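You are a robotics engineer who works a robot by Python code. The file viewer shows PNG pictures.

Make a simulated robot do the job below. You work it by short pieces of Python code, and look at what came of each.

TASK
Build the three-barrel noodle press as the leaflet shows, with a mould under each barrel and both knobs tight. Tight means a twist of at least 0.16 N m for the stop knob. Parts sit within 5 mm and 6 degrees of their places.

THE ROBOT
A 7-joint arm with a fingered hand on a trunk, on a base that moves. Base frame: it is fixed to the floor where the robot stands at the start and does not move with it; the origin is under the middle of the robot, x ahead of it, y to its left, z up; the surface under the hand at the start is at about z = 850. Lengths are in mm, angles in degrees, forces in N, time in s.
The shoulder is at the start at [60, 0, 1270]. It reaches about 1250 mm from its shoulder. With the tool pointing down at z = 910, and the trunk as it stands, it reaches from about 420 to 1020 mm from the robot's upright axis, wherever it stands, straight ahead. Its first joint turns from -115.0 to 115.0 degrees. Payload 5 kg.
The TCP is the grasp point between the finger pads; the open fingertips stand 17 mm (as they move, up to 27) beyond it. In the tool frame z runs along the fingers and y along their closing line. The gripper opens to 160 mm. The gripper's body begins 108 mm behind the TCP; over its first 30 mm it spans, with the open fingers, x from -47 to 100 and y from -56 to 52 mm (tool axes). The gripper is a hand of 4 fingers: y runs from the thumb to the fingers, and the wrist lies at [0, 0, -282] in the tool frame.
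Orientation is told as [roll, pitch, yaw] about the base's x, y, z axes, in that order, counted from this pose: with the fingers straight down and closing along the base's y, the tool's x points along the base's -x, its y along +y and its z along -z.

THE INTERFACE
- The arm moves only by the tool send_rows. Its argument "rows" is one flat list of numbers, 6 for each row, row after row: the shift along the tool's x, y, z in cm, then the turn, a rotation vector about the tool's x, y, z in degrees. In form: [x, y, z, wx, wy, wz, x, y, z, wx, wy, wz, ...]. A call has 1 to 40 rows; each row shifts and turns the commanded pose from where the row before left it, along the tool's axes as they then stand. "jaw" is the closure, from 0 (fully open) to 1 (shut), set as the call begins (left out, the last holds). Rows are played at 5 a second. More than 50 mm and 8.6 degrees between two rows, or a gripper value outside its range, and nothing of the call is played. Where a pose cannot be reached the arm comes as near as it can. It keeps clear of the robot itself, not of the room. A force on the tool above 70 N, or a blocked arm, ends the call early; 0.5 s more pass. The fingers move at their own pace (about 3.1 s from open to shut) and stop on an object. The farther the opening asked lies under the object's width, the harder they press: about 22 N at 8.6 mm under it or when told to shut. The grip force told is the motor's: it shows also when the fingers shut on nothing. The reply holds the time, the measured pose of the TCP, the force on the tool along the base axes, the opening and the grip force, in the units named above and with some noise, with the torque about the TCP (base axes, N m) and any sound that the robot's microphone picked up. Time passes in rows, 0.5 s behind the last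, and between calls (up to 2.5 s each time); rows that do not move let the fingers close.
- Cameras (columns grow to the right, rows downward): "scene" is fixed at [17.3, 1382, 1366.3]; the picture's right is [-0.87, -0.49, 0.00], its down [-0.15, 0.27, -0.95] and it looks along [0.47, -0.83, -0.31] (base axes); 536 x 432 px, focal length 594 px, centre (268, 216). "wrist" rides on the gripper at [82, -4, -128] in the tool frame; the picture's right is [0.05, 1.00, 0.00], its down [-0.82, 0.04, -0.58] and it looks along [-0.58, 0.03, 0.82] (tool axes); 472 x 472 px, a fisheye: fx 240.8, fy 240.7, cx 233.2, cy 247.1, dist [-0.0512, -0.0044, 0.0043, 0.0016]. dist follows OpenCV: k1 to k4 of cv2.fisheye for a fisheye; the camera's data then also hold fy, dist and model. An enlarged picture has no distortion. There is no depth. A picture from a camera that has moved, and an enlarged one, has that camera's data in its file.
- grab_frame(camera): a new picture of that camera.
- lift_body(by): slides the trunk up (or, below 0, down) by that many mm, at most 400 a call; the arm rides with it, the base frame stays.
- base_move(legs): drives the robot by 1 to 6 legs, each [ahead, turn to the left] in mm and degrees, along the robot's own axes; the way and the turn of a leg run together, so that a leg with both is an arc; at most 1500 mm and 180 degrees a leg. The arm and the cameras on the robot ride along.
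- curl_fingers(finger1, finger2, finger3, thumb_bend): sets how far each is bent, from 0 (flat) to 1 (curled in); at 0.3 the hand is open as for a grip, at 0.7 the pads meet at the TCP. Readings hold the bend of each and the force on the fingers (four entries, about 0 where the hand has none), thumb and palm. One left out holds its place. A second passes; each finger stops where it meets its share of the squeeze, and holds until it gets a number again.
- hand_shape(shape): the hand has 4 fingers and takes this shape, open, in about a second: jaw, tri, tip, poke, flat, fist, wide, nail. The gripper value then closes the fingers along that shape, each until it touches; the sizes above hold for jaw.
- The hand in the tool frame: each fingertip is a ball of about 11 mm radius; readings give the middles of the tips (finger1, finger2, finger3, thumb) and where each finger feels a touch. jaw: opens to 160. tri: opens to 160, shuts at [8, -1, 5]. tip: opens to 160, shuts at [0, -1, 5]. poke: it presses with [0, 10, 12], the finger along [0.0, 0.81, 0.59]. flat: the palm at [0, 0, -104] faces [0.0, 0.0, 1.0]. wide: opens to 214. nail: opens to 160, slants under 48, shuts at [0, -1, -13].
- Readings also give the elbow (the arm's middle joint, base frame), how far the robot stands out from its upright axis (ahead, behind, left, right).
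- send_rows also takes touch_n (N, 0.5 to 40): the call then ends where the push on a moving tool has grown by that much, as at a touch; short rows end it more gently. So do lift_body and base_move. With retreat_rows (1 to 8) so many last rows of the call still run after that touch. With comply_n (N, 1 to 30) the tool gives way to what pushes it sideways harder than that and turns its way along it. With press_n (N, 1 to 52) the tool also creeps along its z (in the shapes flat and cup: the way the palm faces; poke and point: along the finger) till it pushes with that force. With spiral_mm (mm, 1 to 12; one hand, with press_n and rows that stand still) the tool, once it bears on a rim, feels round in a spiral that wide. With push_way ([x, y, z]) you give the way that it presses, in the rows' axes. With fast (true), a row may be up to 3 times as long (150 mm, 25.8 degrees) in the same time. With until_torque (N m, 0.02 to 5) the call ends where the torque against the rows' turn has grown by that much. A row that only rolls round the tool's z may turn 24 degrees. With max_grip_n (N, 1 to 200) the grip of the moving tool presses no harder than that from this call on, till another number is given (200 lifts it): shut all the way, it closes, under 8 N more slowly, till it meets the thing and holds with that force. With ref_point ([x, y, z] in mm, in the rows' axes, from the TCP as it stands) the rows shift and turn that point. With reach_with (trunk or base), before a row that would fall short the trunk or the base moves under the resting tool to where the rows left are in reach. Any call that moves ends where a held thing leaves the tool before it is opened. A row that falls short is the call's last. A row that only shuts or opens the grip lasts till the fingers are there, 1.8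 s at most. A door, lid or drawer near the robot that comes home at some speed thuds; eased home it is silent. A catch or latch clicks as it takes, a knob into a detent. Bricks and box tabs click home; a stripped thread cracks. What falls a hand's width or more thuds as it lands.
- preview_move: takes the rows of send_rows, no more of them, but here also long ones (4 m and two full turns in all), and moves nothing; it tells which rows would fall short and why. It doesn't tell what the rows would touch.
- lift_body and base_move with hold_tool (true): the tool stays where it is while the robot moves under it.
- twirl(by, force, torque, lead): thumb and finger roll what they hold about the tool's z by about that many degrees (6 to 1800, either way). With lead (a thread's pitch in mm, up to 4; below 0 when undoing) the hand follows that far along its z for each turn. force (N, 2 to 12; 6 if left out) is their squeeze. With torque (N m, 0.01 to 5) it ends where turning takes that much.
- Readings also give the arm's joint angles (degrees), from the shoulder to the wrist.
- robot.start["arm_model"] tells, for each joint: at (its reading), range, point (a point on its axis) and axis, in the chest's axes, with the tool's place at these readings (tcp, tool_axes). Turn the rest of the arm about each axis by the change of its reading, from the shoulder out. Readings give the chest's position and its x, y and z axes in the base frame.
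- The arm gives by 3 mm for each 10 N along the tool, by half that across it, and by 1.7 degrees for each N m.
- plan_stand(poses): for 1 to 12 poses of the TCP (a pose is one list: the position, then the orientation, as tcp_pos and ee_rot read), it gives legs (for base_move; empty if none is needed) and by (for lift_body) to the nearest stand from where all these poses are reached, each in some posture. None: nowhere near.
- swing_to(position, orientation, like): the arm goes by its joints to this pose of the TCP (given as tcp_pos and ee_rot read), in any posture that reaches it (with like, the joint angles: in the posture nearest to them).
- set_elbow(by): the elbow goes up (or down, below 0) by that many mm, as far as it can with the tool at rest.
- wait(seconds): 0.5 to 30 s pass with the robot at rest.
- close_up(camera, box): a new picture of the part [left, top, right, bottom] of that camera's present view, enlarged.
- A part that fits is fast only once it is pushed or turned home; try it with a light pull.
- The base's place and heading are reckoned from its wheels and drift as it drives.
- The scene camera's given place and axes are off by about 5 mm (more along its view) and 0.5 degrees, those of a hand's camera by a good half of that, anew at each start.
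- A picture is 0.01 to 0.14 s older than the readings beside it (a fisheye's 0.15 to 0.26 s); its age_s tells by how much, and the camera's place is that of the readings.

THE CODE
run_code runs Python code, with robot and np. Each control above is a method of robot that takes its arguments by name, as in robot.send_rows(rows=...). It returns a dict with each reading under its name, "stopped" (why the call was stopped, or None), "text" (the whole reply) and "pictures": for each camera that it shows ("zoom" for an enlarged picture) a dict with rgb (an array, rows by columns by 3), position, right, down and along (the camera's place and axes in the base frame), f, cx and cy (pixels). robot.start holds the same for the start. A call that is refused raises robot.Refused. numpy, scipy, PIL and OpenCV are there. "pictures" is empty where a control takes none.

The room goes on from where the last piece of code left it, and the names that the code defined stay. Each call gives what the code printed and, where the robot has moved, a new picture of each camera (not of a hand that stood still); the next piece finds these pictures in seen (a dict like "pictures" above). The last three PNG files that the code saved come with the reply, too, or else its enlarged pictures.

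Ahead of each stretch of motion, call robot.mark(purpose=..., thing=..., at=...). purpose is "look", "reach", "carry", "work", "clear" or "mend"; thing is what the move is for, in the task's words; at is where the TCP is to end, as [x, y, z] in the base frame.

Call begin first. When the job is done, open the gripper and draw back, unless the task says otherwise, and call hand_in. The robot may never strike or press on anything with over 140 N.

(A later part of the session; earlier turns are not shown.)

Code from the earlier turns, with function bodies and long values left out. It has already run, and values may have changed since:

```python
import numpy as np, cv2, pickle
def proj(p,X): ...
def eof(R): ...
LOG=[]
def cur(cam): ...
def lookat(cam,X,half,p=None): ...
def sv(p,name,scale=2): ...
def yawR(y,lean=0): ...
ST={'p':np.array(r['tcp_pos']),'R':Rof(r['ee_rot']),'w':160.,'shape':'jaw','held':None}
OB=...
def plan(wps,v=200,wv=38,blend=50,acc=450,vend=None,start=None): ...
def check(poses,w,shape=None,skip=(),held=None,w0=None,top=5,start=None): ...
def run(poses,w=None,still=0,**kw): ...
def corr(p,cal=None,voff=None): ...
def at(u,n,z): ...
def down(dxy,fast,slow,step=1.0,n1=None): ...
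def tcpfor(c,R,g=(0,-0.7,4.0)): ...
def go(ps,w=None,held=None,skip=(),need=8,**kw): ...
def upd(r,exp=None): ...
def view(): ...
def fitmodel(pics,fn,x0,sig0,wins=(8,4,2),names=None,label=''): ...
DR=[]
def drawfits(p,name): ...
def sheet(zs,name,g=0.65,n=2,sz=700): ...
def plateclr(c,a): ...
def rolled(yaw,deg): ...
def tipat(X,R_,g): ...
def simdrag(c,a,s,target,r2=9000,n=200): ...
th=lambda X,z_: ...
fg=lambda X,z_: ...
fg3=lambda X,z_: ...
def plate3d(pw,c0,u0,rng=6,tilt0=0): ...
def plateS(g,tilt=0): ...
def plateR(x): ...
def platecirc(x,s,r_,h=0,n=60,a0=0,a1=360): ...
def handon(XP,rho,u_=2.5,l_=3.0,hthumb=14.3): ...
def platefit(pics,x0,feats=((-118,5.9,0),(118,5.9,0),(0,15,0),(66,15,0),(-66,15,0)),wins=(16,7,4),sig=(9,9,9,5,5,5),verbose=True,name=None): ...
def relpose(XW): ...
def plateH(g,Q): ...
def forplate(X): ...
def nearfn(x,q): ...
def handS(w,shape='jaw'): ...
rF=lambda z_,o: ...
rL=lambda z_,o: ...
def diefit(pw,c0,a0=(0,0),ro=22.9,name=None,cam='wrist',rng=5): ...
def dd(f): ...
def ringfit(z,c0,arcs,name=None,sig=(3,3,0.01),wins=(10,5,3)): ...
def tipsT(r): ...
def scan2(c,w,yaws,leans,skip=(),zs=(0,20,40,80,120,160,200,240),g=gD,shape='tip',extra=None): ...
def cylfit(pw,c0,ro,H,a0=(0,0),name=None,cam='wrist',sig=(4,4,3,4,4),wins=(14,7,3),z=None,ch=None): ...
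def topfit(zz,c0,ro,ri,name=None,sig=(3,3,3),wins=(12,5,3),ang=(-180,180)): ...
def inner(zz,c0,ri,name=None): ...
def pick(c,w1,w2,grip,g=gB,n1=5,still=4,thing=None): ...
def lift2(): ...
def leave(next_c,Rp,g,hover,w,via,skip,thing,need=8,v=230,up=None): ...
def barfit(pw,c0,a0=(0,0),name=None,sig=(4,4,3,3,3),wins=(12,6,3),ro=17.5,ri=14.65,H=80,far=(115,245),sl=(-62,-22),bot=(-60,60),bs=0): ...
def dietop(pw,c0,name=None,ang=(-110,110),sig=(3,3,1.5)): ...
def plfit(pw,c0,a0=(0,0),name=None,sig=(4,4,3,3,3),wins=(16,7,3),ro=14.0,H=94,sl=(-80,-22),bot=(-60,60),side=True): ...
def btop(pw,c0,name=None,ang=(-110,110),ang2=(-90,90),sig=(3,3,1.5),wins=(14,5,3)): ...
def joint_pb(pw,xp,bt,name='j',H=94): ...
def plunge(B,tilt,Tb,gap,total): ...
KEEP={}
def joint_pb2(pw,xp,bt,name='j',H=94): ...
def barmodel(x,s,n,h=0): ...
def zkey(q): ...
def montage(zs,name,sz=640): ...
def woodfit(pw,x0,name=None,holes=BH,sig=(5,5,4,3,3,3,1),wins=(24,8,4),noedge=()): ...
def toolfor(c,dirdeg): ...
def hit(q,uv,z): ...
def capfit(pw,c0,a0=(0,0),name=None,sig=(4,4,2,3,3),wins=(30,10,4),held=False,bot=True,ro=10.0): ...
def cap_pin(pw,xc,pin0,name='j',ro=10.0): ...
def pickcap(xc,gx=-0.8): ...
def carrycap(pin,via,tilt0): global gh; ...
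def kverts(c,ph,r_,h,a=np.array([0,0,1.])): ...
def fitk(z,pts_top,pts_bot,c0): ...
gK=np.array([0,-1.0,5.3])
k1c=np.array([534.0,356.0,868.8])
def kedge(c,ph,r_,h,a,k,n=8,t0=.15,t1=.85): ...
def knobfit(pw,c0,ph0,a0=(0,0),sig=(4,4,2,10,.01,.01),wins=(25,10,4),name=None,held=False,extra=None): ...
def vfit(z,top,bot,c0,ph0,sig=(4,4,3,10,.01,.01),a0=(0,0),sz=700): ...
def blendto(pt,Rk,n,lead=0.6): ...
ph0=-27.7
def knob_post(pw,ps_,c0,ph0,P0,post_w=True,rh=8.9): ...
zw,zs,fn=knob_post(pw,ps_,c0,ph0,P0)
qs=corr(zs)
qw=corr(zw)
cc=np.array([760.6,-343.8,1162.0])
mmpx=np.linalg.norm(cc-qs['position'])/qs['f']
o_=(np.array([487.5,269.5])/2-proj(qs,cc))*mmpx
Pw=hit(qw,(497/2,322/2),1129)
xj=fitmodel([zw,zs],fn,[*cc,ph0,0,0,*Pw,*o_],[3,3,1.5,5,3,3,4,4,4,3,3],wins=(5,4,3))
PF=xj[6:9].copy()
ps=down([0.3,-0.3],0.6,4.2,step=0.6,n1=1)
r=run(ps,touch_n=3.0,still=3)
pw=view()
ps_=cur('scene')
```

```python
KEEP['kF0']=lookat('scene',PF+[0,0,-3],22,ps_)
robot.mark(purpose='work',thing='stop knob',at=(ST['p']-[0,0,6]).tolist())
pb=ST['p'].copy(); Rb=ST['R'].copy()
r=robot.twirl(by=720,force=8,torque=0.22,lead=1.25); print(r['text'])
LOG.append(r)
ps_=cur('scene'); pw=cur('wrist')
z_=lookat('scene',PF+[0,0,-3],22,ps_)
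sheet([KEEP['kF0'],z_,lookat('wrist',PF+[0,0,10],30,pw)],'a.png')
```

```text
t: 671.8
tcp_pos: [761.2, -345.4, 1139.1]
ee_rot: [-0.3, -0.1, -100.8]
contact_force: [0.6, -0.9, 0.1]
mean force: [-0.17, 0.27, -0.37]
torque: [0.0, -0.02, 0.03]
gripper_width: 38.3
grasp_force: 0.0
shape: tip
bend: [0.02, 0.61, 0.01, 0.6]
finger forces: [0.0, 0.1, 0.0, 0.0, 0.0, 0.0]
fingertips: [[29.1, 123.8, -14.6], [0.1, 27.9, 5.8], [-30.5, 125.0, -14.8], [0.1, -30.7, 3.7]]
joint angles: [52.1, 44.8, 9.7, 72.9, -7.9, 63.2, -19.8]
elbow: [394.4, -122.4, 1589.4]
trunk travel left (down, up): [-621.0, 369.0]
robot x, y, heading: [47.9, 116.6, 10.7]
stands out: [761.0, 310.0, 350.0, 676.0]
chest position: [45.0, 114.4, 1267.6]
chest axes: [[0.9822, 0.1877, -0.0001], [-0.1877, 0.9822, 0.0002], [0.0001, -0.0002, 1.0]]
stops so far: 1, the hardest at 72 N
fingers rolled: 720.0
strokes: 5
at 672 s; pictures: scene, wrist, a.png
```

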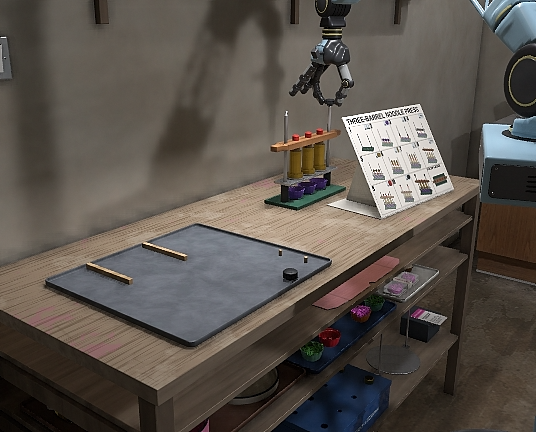

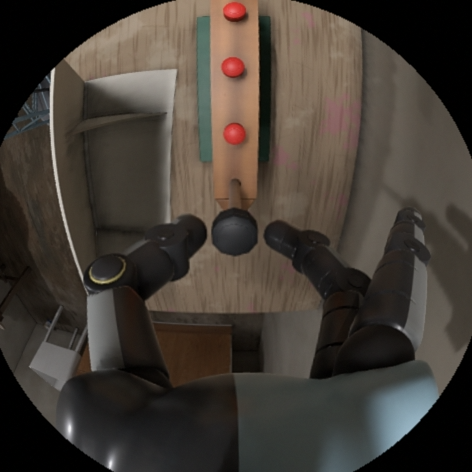

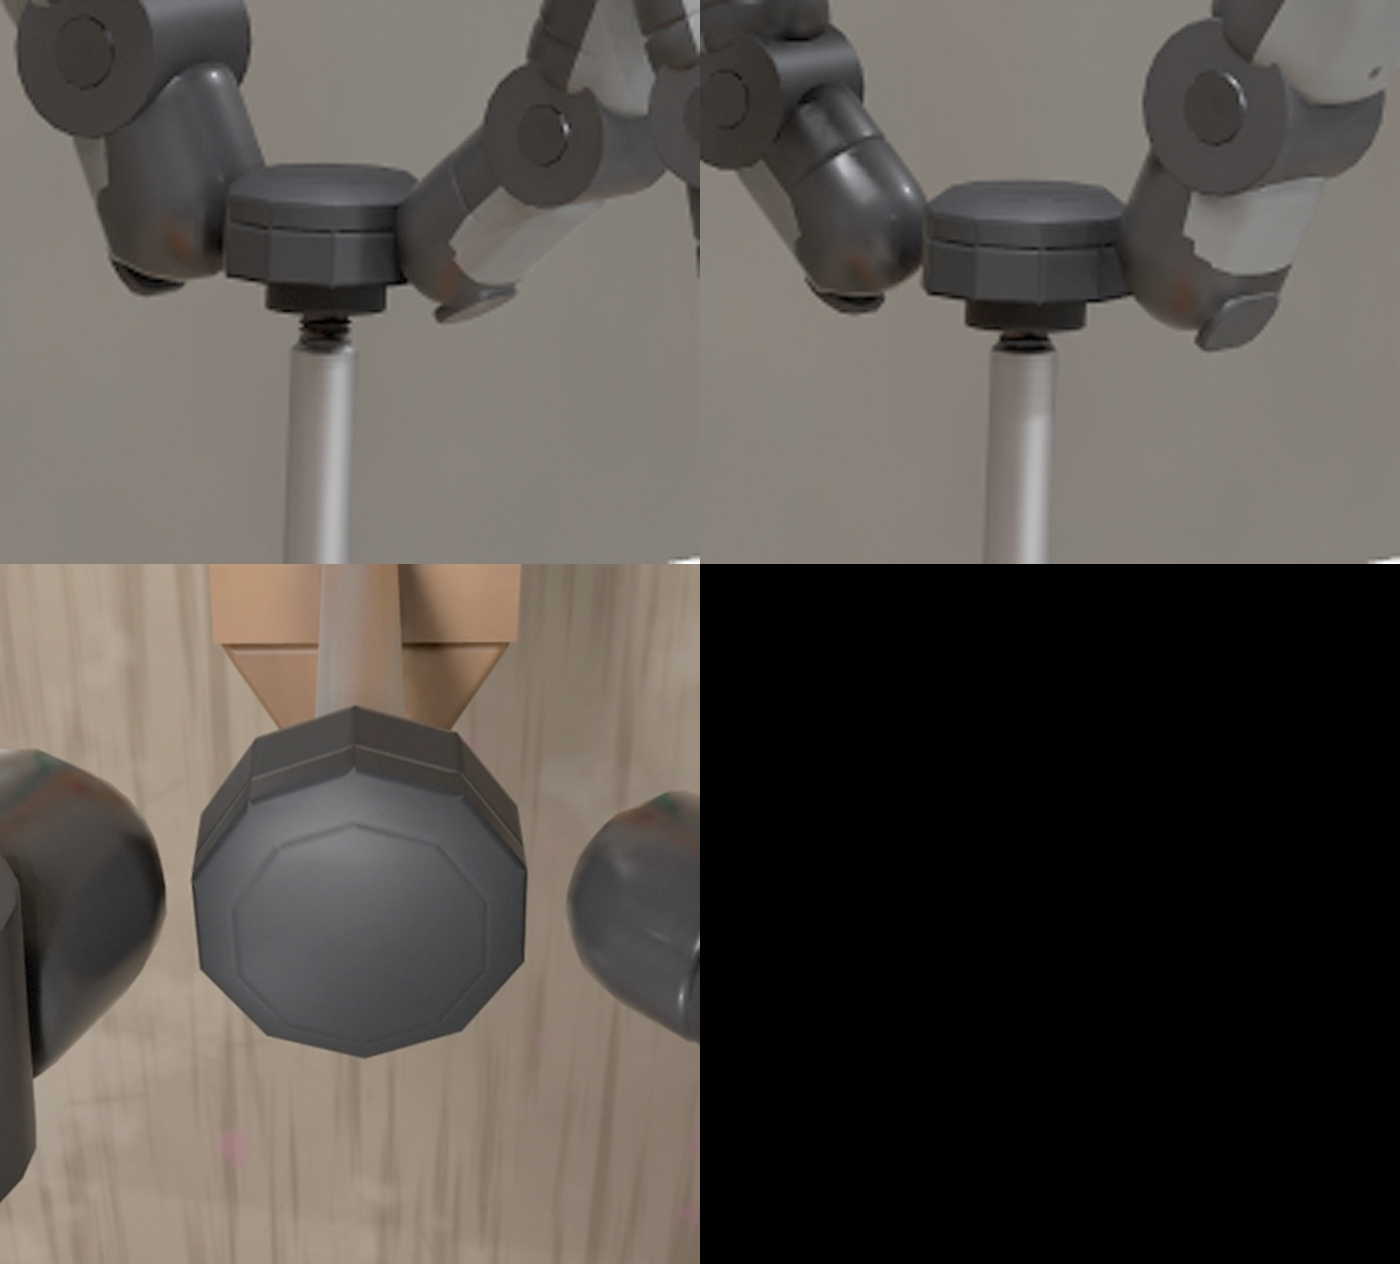

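```python
KEEP['kF1']=z_
r=robot.send_rows(rows=[0.]*6,max_grip_n=200)
r=robot.twirl(by=1500,force=10,torque=0.22,lead=1.25); print(r['text'])
LOG.append(r)
ps_=cur('scene'); pw=cur('wrist')
z_=lookat('scene',PF+[0,0,-3],22,ps_)
sheet([KEEP['kF1'],z_,lookat('wrist',PF+[0,0,10],30,pw),lookat('scene',[775,-227,1000],160,ps_)],'a.png')
```

```text
t: 731.9
tcp_pos: [761.4, -344.4, 1134.5]
ee_rot: [-0.2, -0.5, -143.4]
contact_force: [0.2, 0.7, 0.3]
mean force: [0.33, 0.31, 0.21]
torque: [-0.04, -0.04, -0.04]
gripper_width: 38.2
grasp_force: 0.1
shape: tip
bend: [0.02, 0.6, 0.02, 0.6]
finger forces: [0.0, 0.0, 0.0, 0.0, 0.0, 0.0]
fingertips: [[29.4, 124.0, -13.9], [0.5, 30.4, 7.3], [-30.2, 123.9, -15.7], [0.4, -32.8, 4.3]]
joint angles: [41.0, 44.9, -9.2, 73.1, 6.9, 62.8, 13.5]
elbow: [431.6, -70.0, 1590.8]
trunk travel left (down, up): [-622.0, 368.0]
robot x, y, heading: [47.9, 116.6, 10.7]
stands out: [716.0, 310.0, 350.0, 729.0]
chest position: [45.0, 114.4, 1267.6]
chest axes: [[0.9822, 0.1878, -0.0001], [-0.1878, 0.9822, 0.0002], [0.0001, -0.0002, 1.0]]
stops so far: 1, the hardest at 72 N
fingers rolled: 761.0
strokes: 7
stopped: the twist at the wrist rose to the torque asked for
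at 732 s; pictures: scene, wrist, a.png
```

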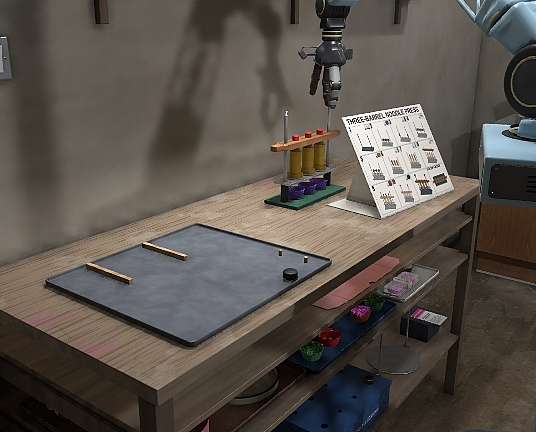

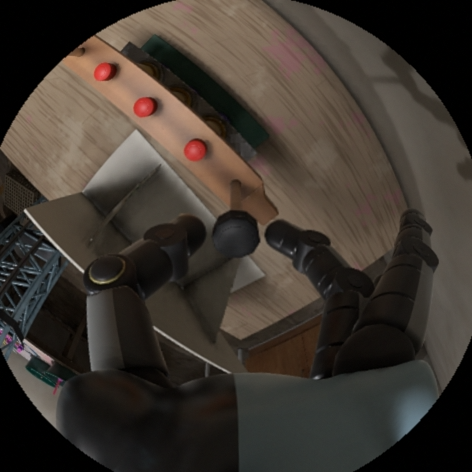

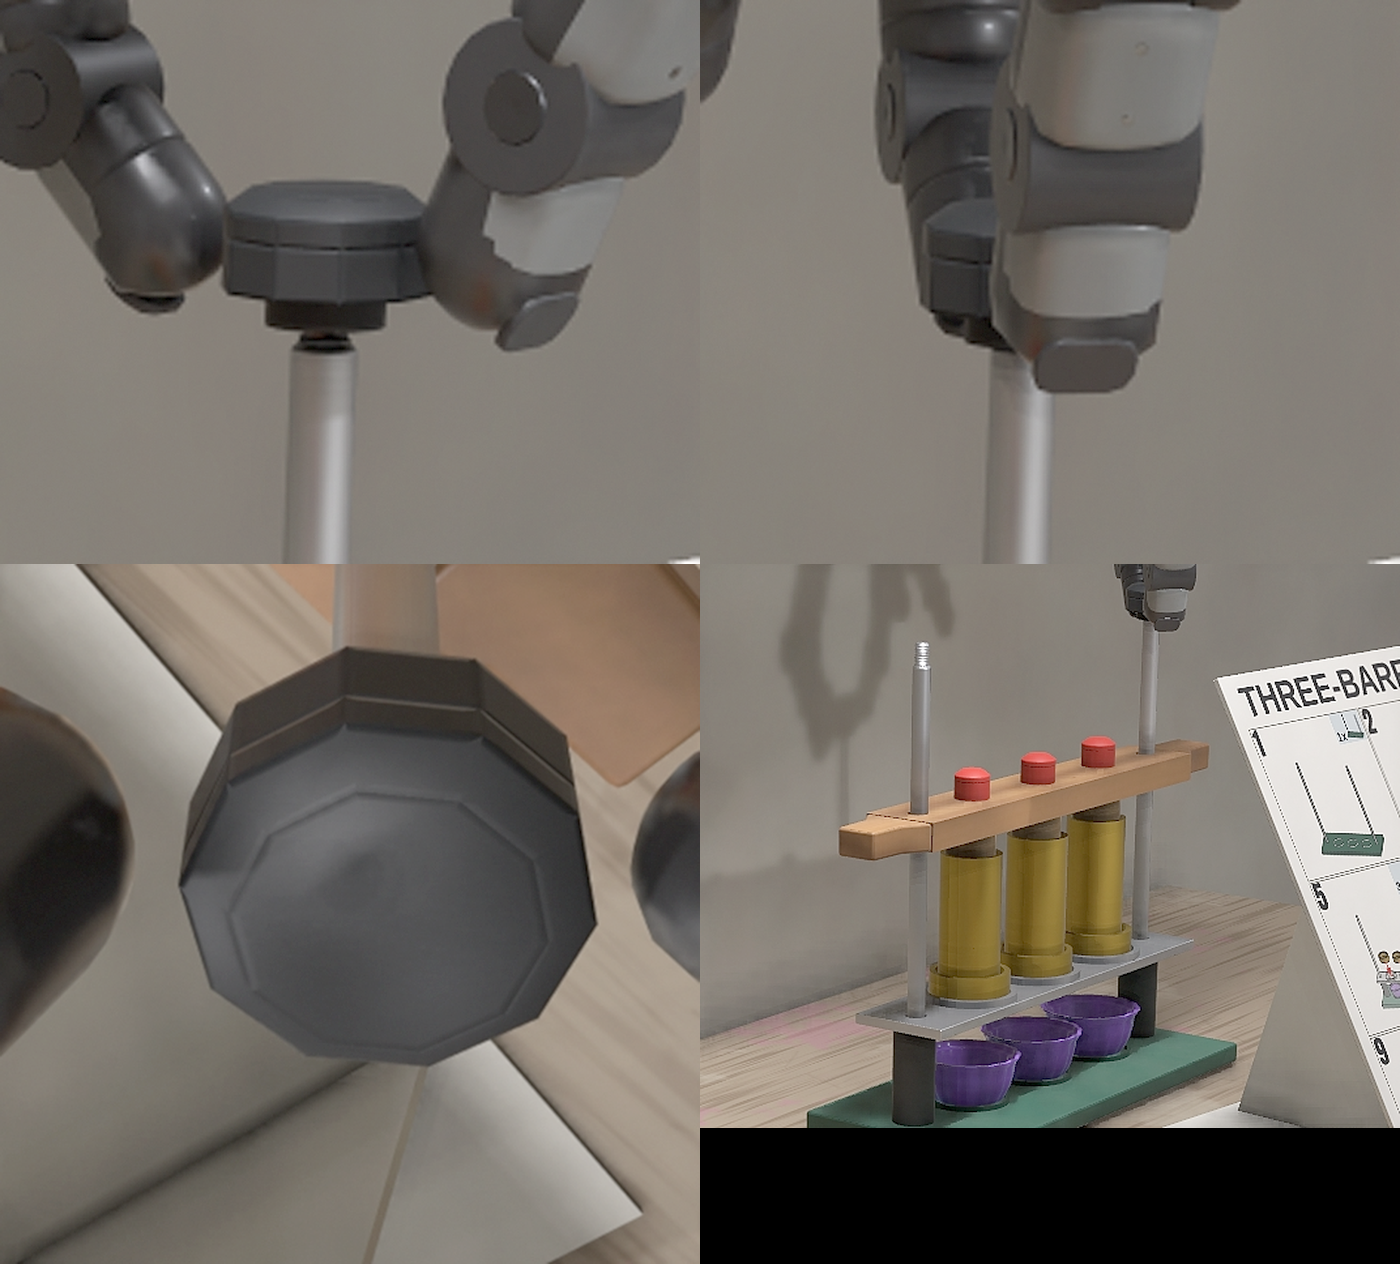

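```python
upd(r); pw=view()
zz=lookat('wrist',[760.7,-343.5,1127],26,pw); sv(zz,'b.png',2)
print(ST['p'],eof(ST['R']))
cK=np.array([760.7,-343.5,1115.8])
best=[]
for ph in range(0,36,6):
    DR.clear(); x_=knobfit(pw,cK,ph,wins=(14,7,4),sig=(3,3,2,8,.01,.01))
print(list(robot.grab_frame(camera='wrist').keys()))
```

```text
t 731.9 tcp [761.4, -344.4, 1134.5] [-0.2, -0.5, -143.4] F [0.33, 0.31, 0.21] T [-0.04, -0.04, -0.04] w 38.2 grip 0.1 [0.0, 0.0, 0.0, 0.0, 0.0, 0.0] STOP: the twist at the wrist rose to the torque asked for
   dev [0. 0. 0. 0. 0. 0.] est [ 761.4 -344.4 1134.5]
    ['stops so far: 1, the hardest at 72 N', 'fingers rolled: 761.0', 'strokes: 7']
[ 761.27 -344.24 1133.79] [  -0.17   -0.43 -143.36]
 [ 761.71 -344.07 1117.4    12.93    0.      0.  ] +- [0.09 0.08 0.2  0.58 0.01 0.01] [(3, 0.49), (1, 2.22), (3, 0.09), (2, 0.15), (3, 0.54), (6, 2.62), (3, 0.16), (3, 0.37), (5, 0.77), (3, 0.29), (3, 0.33), (5, 0.28), (4, 0.33), (8, 1.39)]
 [ 761.25 -344.47 1116.45   15.13    0.      0.  ] +- [0.05 0.05 0.1  0.34 0.01 0.01] [(8, 1.32), 0, (8, 0.08), 0, (7, 0.07), (5, 1.16), (8, 0.25), (8, 0.32), (7, 0.17), (8, 0.06), (8, 0.02), (8, 0.47), (8, 0.3), (7, 1.92)]
 [ 761.25 -344.47 1116.45   15.13    0.      0.  ] +- [0.05 0.05 0.1  0.34 0.01 0.01] [(8, 1.39), 0, (8, 0.08), 0, (7, 0.08), (5, 1.14), (8, 0.26), (8, 0.3), (7, 0.18), (8, 0.08), (8, 0.02), (8, 0.48), (8, 0.31), (7, 1.89)]
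 [ 761.26 -344.46 1116.46   15.21    0.      0.  ] +- [0.06 0.05 0.11 0.35 0.01 0.01] [(8, 0.95), 0, (8, 0.16), 0, (7, 1.12), (8, 0.21), (8, 0.32), (7, 0.23), (8, 0.1), (8, 0.04), (8, 0.49), (8, 0.31), (7, 1.84)]
 [ 761.26 -344.46 1116.46   15.21    0.      0.  ] +- [0.06 0.05 0.11 0.36 0.01 0.01] [(8, 1.39), 0, (8, 0.16), 0, (7, 1.12), (8, 0.2), (8, 0.33), (7, 0.21), (8, 0.09), (8, 0.02), (8, 0.47), (8, 0.33), (8, 1.88)]
 [ 761.61 -344.23 1117.39   23.33   -0.     -0.  ] +- [0.1  0.09 0.19 0.58 0.01 0.01] [(6, 1.49), (3, 1.05), (6, 1.52), (4, 0.23), (5, 2.28), (6, 1.41), (7, 1.59), (7, 1.44), (7, 1.56), (6, 1.42), (6, 1.66), (6, 1.07), (5, 1.87), (7, 1.58)]
['stopped', 'text', 'taken', 'pictures']
at 732 s; pictures: b.png
```

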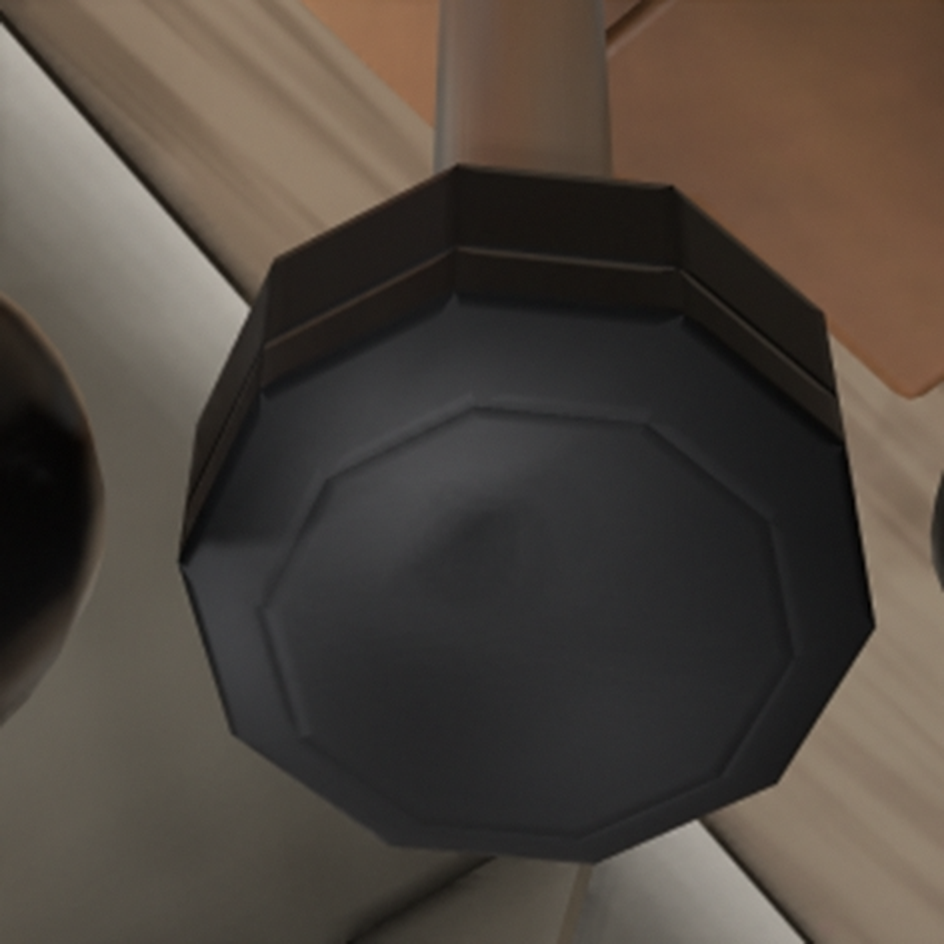

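```python
cF=np.array([761.25,-344.47,1116.45]); phF=15.2
def kpose(c,yaw,h=12.5): R_=yawR(yaw); return (tcpfor(np.array(c)+[0,0,h],R_,gK),R_)
robot.mark(purpose='work',thing='stop knob',at=kpose(cF,-140)[0].tolist())
r=run([kpose(cF,-136),kpose(cF,-128.8)],w=38)
r=run([],w=18,still=4,max_grip_n=16); print(r['fingertips'])
r=run([kpose(cF,-128.8-1.5*k) for k in range(1,17)],until_torque=0.2); print(r['text'])
pw=view(); DR.clear(); x_=knobfit(pw,cF,phF,wins=(10,6,4),sig=(3,3,2,8,.01,.01),held=True,name='b.png')
```

```text
t 732.7 tcp [760.6, -344.0, 1135.6] [-0.2, 0.1, -128.4] F [0.4, 1.0, -0.3] T [-0.02, 0.01, -0.02] w 38.2 grip 0.0 [0.0, 0.0, 0.1, 0.0, 0.0, 0.1] 
   dev [-1.43  1.1   1.35  0.2   0.09  0.4 ] est [ 761.92 -345.01 1134.35]
    ['stops so far: 1, the hardest at 72 N']
t 734.6 tcp [761.0, -344.3, 1134.2] [-0.3, 0.1, -128.5] F [-0.26, 0.63, -0.11] T [0.03, 0.05, 0.01] w 25.8 grip 16.1 [0.0, 14.1, 0.0, 0.1, 15.2, 0.0] 
   dev [-0.92  0.71 -0.15  0.25  0.16  0.27] est [ 761.86 -344.96 1134.34]
    ['touch: [-, [-1.4, 15.2, 3.8], -, [-1.3, -15.8, 3.1]]', 'stops so far: 1, the hardest at 72 N']
[[29.3, 98.4, 3.4], [0.0, 22.0, 6.4], [-30.2, 100.2, 2.2], [0.4, -25.7, 4.5]]
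t 736.2 tcp [761.0, -344.7, 1134.0] [-0.2, -0.2, -134.1] F [-1.7, 1.6, 0.3] T [-0.01, 0.03, 0.19] w 25.4 grip 15.7 [0.0, 14.6, 0.0, 0.1, 14.8, 0.0] STOP: stopped in row 5: the torque grew by the amount asked; the commanded pose is now the measu
   dev [-0.71  0.66 -0.25  0.04  0.28 18.7 ] est [ 761.63 -345.28 1134.22]
    ['touch: [-, [0.3, 15.2, 4.0], -, [-1.2, -16.9, 3.5]]', 'stops so far: 1, the hardest at 72 N']
t: 736.2
tcp_pos: [761.0, -344.7, 1134.0]
ee_rot: [-0.2, -0.2, -134.1]
contact_force: [-1.7, 1.6, 0.3]
torque: [-0.01, 0.03, 0.19]
gripper_width: 25.4
grasp_force: 15.7
shape: tip
bend: [0.27, 0.64, 0.27, 0.63]
finger forces: [0.0, 14.6, 0.0, 0.1, 14.8, 0.0]
fingertips: [[30.0, 94.3, 4.6], [0.0, 22.0, 6.4], [-29.3, 95.6, 3.9], [0.4, -25.7, 4.5]]
touch: [-, [0.3, 15.2, 4.0], -, [-1.2, -16.9, 3.5]]
joint angles: [42.3, 45.0, -7.1, 72.9, 5.5, 62.9, 5.1]
elbow: [426.1, -79.6, 1590.4]
joints allow a turn about the tool's z of: [190.0, -210.0]
trunk travel left (down, up): [-623.0, 367.0]
robot x, y, heading: [47.9, 116.6, 10.7]
stands out: [712.0, 310.0, 350.0, 698.0]
chest position: [45.0, 114.6, 1267.7]
chest axes: [[0.9822, 0.1877, -0.0001], [-0.1877, 0.9822, 0.0], [0.0001, 0.0, 1.0]]
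stops so far: 1, the hardest at 72 N
stopped in row 5: the torque grew by the amount asked; the commanded pose is now the measured one
 [ 761.45 -344.38 1116.93   15.      0.      0.  ] +- [0.12 0.1  0.2  0.56 0.01 0.01] [0, (7, 3.0), (3, 2.92), 0, (8, 0.15), (3, 0.04), 0, (8, 0.16), 0, (8, 0.09), 0, (8, 3.35)]
at 736 s; pictures: scene, wrist, b.png
```

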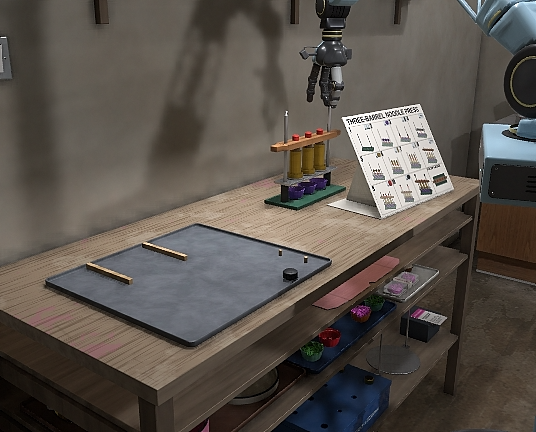

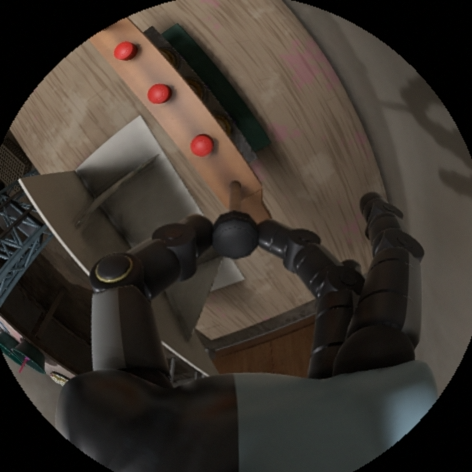

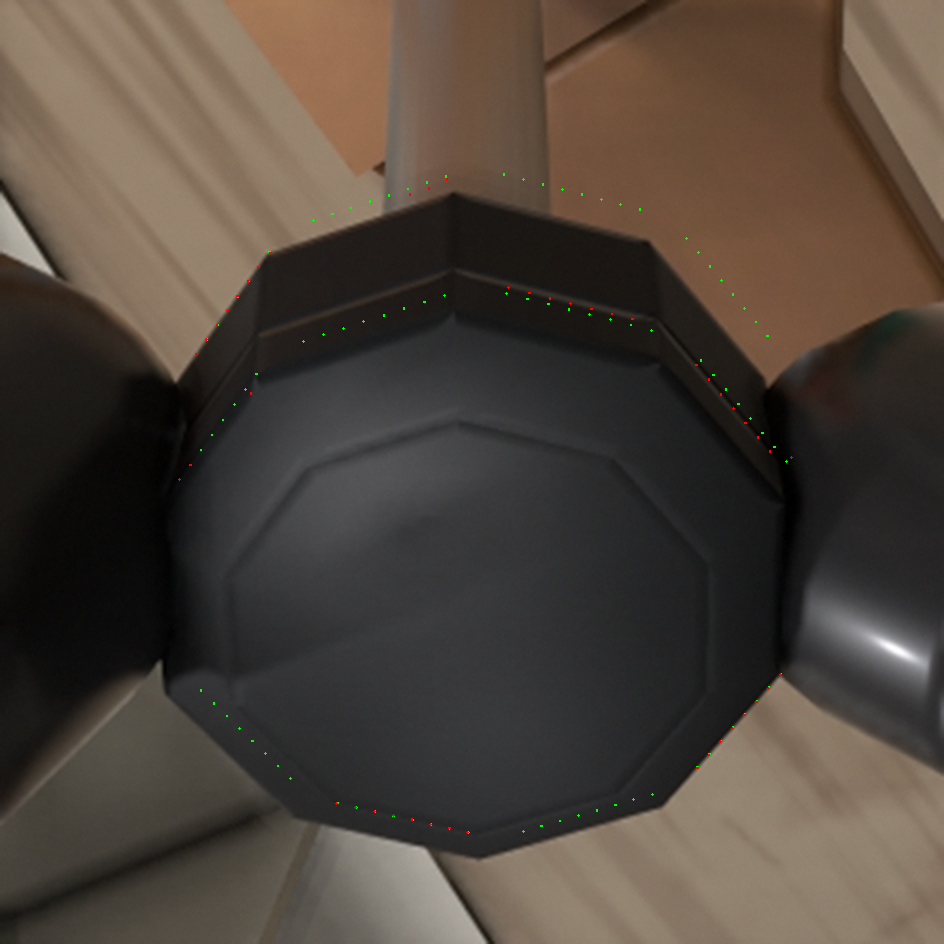

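```python
zz=lookat('wrist',cF+[0,0,12],28,pw)
x_=vfit(zz,[(166,690),(296,816),(481,857),(661,806),(781,673),(780,502),(659,366),(455,315),(257,379)],[(267,254),(455,193),(648,241)],cF,phF,sz=944)
x_=knobfit(pw,x_[:3],x_[3],wins=(6,4),sig=(3,3,2,8,.01,.01),held=True)
print(eof(ST['R']),ST['p'])
ps_=cur('scene'); sheet([lookat('scene',PF+[0,0,-3],22,ps_)],'a.png')
```

```text
vfit [ 759.58 -345.18 1116.1    15.27   -0.     -0.  ] 1.986705060860237
 [ 760.01 -344.71 1117.2    15.26    0.      0.  ] +- [0.05 0.06 0.11 0.38 0.01 0.01] [(8, 0.58), 0, (8, 0.19), 0, (8, 0.08), 0, (8, 0.12), (7, 0.07), (8, 0.1), (8, 0.02), (8, 0.2), (8, 1.96)]
[  -0.32   -0.21 -134.08] [ 760.78 -344.64 1133.85]
at 736 s; pictures: a.png
```

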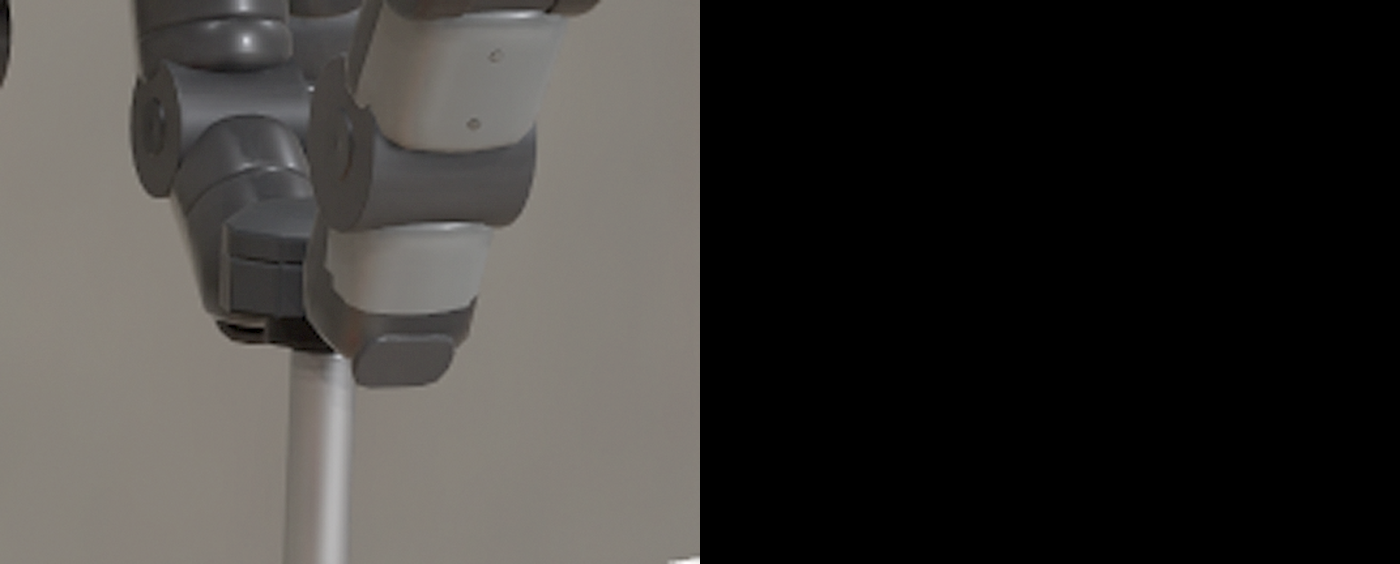

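```python
OB['KF']=(760.7,-344,16,1116,1137)
p0=ST['p'].copy(); Rn=ST['R']; Rp=yawR(-19)
wps=[(p0+[0,0,42],Rn),(at(150,-25,1178),yawR(-85)),(np.array([600,250,1130.]),yawR(-35)),(tcpfor(k1c+[0,0,110],Rp,gK),Rp),(tcpfor(k1c+[0,0,28],Rp,gK),Rp)]
ps=[(p0,Rn)]*2+plan(wps,v=230,wv=42,blend=55)
ps[2]=(ps[2][0],Rn)
check(ps[2:],48,skip=('floor',),w0=46,start=ps[1])
robot.mark(purpose='reach',thing='stop knob',at=tcpfor(k1c,Rp,gK).tolist())
r=go(ps,w=48,skip=('KF','postF'),still=6,max_grip_n=200)
pw=view(); zz=lookat('wrist',k1c,30,pw); ps_=cur('scene')
sheet([zz,lookat('scene',k1c+[0,0,15],70,ps_),lookat('scene',PF+[0,0,-3],22,ps_),lookat('wrist',k1c+[0,40,0],110,pw)],'a.png')
print(r['fingertips'],r['joint angles'])
```

```text
23 rows; clearance [('KF', (7.8, 0)), ('k1', (17.5, 22)), ('postF', (18.2, 0)), ('rimF', (28.9, 22)), ('postN', (30.0, 6))]
25 rows; clearance [('k1', (17.5, 24)), ('rimF', (28.9, 24)), ('postN', (30.0, 8)), ('peg1', (55.4, 24)), ('C2', (72.0, 1))]
wrist high: max z 1459, max n 802
t 743.5 tcp [538.2, 360.2, 903.2] [0.0, 0.0, -19.4] F [-0.01, 0.13, -0.09] T [0.02, -0.04, -0.02] w 47.8 grip 0.1 [0.0, 0.0, 0.0, 0.1, 0.0, 0.0] 
   dev [ 3.87  3.25  1.1   0.    0.   -0.4 ] est [537.63 359.16 902.95]
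    ['stops so far: 1, the hardest at 72 N']
[[29.9, 124.8, -14.4], [-0.9, 34.9, 7.1], [-30.0, 121.8, -12.5], [-0.1, -36.7, 4.2]] [-8.6, 40.1, 10.0, 127.9, -27.7, 13.9, -16.5]
at 744 s; pictures: scene, wrist, a.png
```

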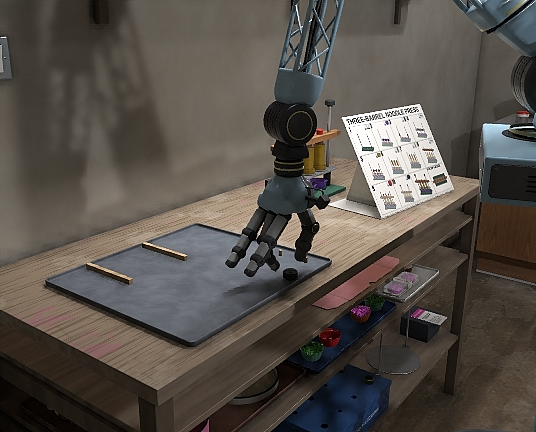

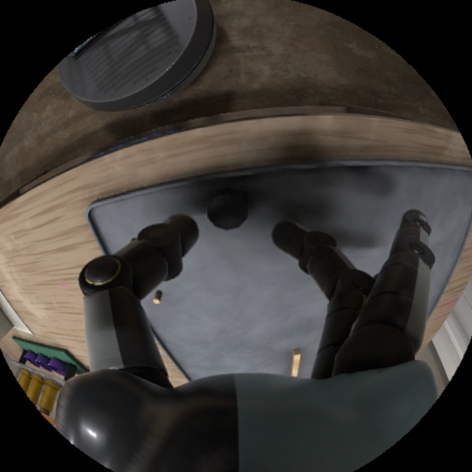

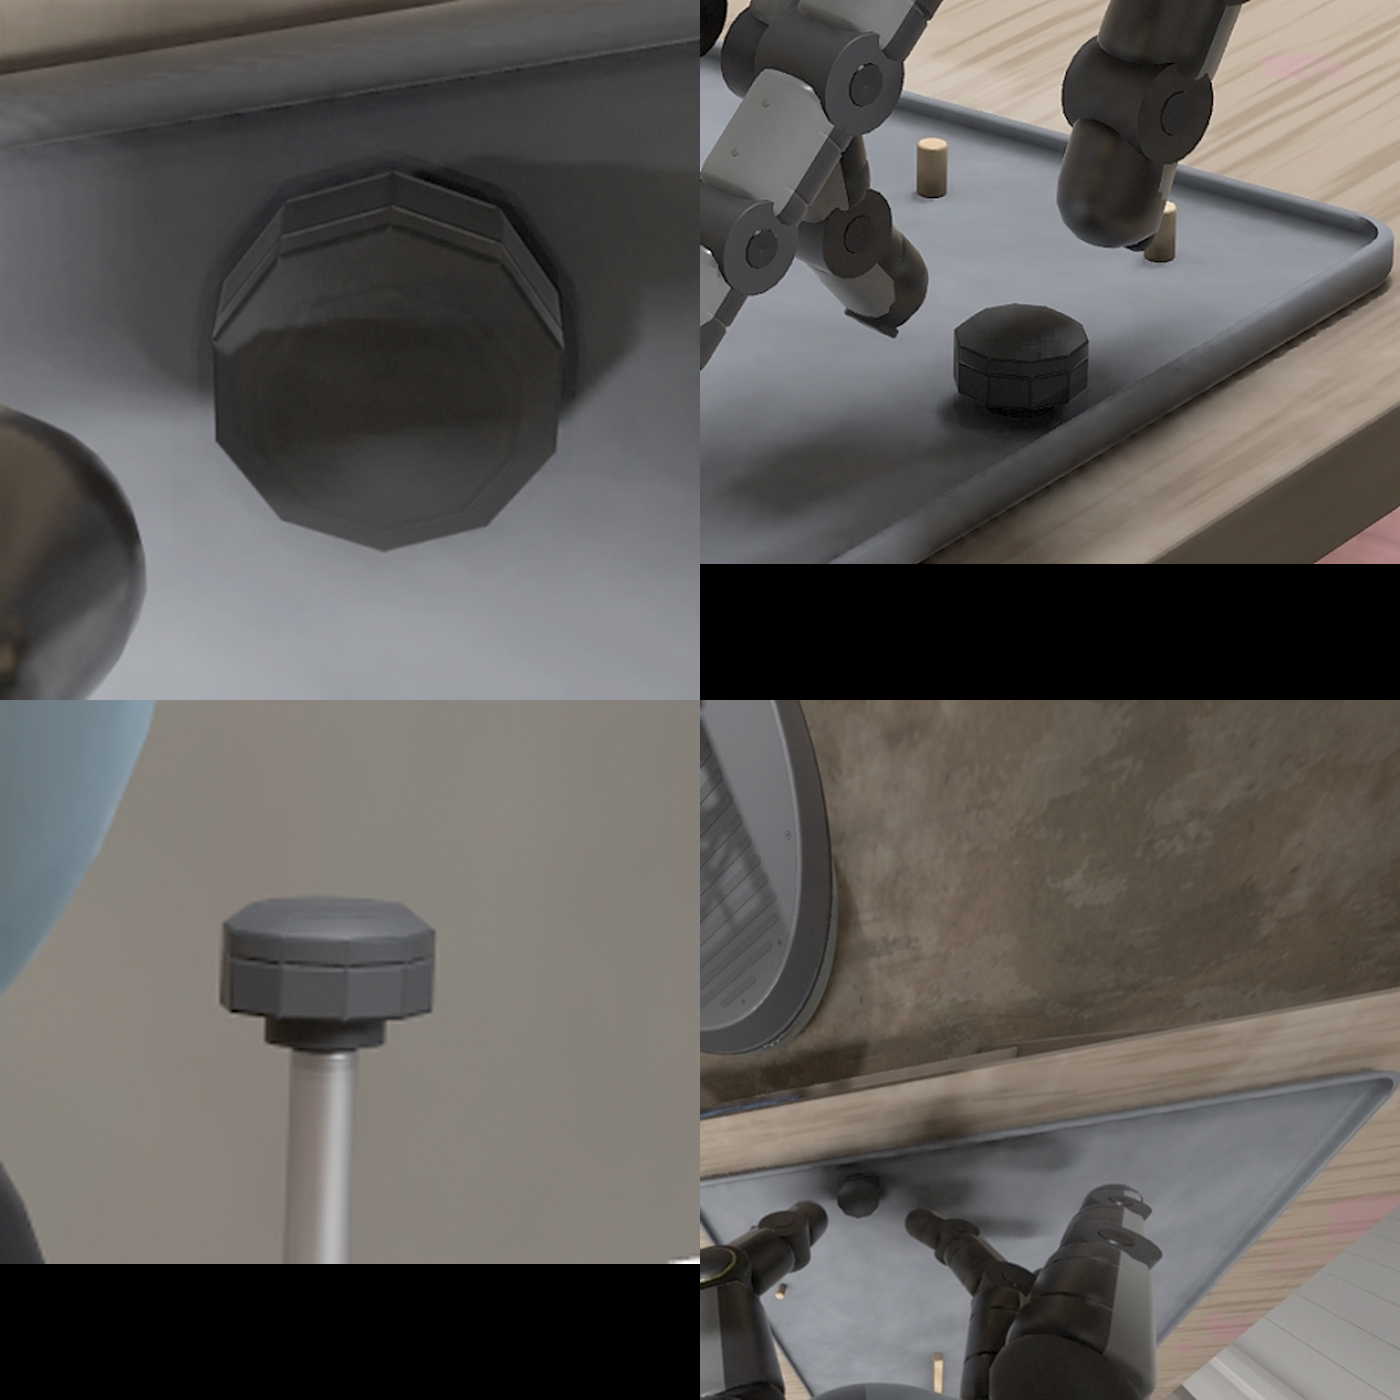

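```python
x_=vfit(zz,[(216,440),(282,520),(383,551),(486,526),(556,450),(563,349),(503,262),(390,227),(278,256),(214,341)],[(285,202),(393,171),(499,207)],[534,356,854.5],17.5)
x_=knobfit(pw,x_[:3],x_[3],wins=(8,4),name='b.png')
print(ST['p'],eof(ST['R']), 'flat yaw',(x_[3]+18-90)%36-36)
q=corr(zz); s=zz['rgb'].shape[1]/700
A_=hit(q,np.array([5,148])*s,855); B_=hit(q,np.array([695,42])*s,855); print('rim inner foot',A_,B_)
e=(B_-A_)[:2]; e/=np.linalg.norm(e); print('azimuth',np.degrees(np.arctan2(e[1],e[0])),'knob to rim foot',np.cross(e,x_[:2]-A_[:2]))
scan2([x_[0],x_[1],868.5],42,[-26,-23,-20,-17],[0],skip=('k1','floor'),g=gK)
```

```text
vfit [533.34 355.24 853.59  17.67   0.     0.  ] 1.6107551726729534
 [532.97 355.34 854.11  17.26  -0.     0.  ] +- [0.07 0.03 0.14 0.35 0.01 0.01] [(8, 0.05), (4, 0.29), (8, 0.18), (8, 0.23), (8, 0.35), (8, 0.86), (8, 0.25), (3, 0.76), (8, 0.11), (4, 0.33), (8, 0.16), (8, 0.08), (8, 0.16), (8, 0.03)]
[538.31 360.13 902.57] [  0.02   0.01 -19.34] flat yaw -18.73646998373649
rim inner foot [507.46 327.08 855.  ] [515.76 388.46 855.  ]
azimuth 82.30246840774795 knob to rim foot -21.500353457142747
lean 0 -26:2rimF/52peg1  -23:4rimF/51peg1  -20:4rimF/49peg1  -17:0rimF/48peg1
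at 744 s; pictures: b.png
```

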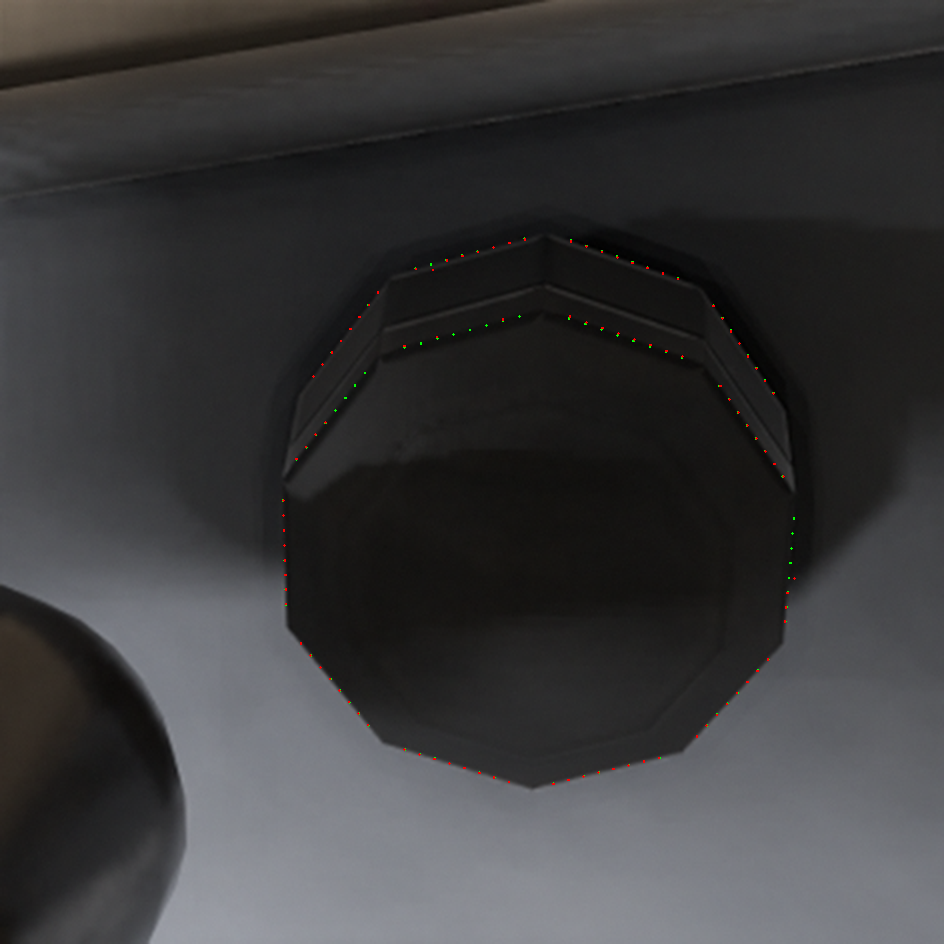

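```python
c=np.array([532.95,355.35,868.4]); Rk=yawR(-20.2); pt=tcpfor(c,Rk,gK)
OB['k1']=(532.95,355.35,16,854,874)
ps=blendto(pt,Rk,6,lead=0.5); check(ps,43,skip=('floor',))
r=run(ps,w=43); assert not r['stopped'] and abs(r['contact_force'][2])<3
r=run([],w=18,still=4,max_grip_n=10); print(r['fingertips'])
pw=view(); zz=lookat('wrist',c,30,pw); ps_=cur('scene')
sheet([zz,lookat('scene',c+[0,0,5],40,ps_)],'a.png')
x_=knobfit(pw,c-[0,0,14.3],17.3,wins=(14,8,4),held=True,sig=(4,4,2,10,.5,.5),name='b.png')
print('in tool',ST['R'].T@(x_[:3]-ST['p']))
```

```text
6 rows; clearance [('rimF', (4.7, 5)), ('k1', (5.0, 3)), ('peg1', (49.3, 5)), ('rimR', (73.0, 5)), ('peg2', (98.8, 5))]
t 744.9 tcp [534.3, 355.5, 874.6] [0.0, 0.0, -20.5] F [0.6, 0.6, 1.1] T [0.01, -0.01, 0.0] w 43.3 grip 0.0 [0.0, 0.1, 0.0, 0.0, 0.0, 0.0] 
   dev [ 1.   -0.79  0.9   0.   -0.   -0.3 ] est [533.67 356.1  873.97]
    ['stops so far: 1, the hardest at 72 N']
t 746.5 tcp [534.7, 355.6, 874.3] [0.0, 0.0, -20.5] F [-0.12, -0.16, 0.24] T [0.0, -0.01, 0.0] w 28.8 grip 10.1 [0.0, 8.3, 0.1, 0.0, 8.4, 0.0] 
   dev [ 1.03 -0.5   0.33 -0.   -0.   -0.22] est [533.72 356.09 873.98]
    ['touch: [-, [0.8, 15.5, 4.8], -, [-0.7, -16.4, 4.0]]', 'stops so far: 1, the hardest at 72 N']
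[[30.1, 101.5, 1.1], [-0.4, 22.3, 6.0], [-30.3, 102.9, 0.9], [-0.6, -27.4, 4.0]]
 [532.68 356.27 855.2   18.1   -0.87  -0.2 ] +- [0.1  0.06 0.14 0.36 0.18 0.19] [(8, 0.13), (8, 0.25), (8, 0.07), (8, 0.26), (8, 0.13), (8, 0.33), (3, 0.26), (8, 0.04), (8, 0.37), (8, 0.11), (8, 0.04), (8, 0.05)]
in tool [ 1.17 -0.58 18.76]
at 747 s; pictures: scene, wrist, a.png, b.png
```

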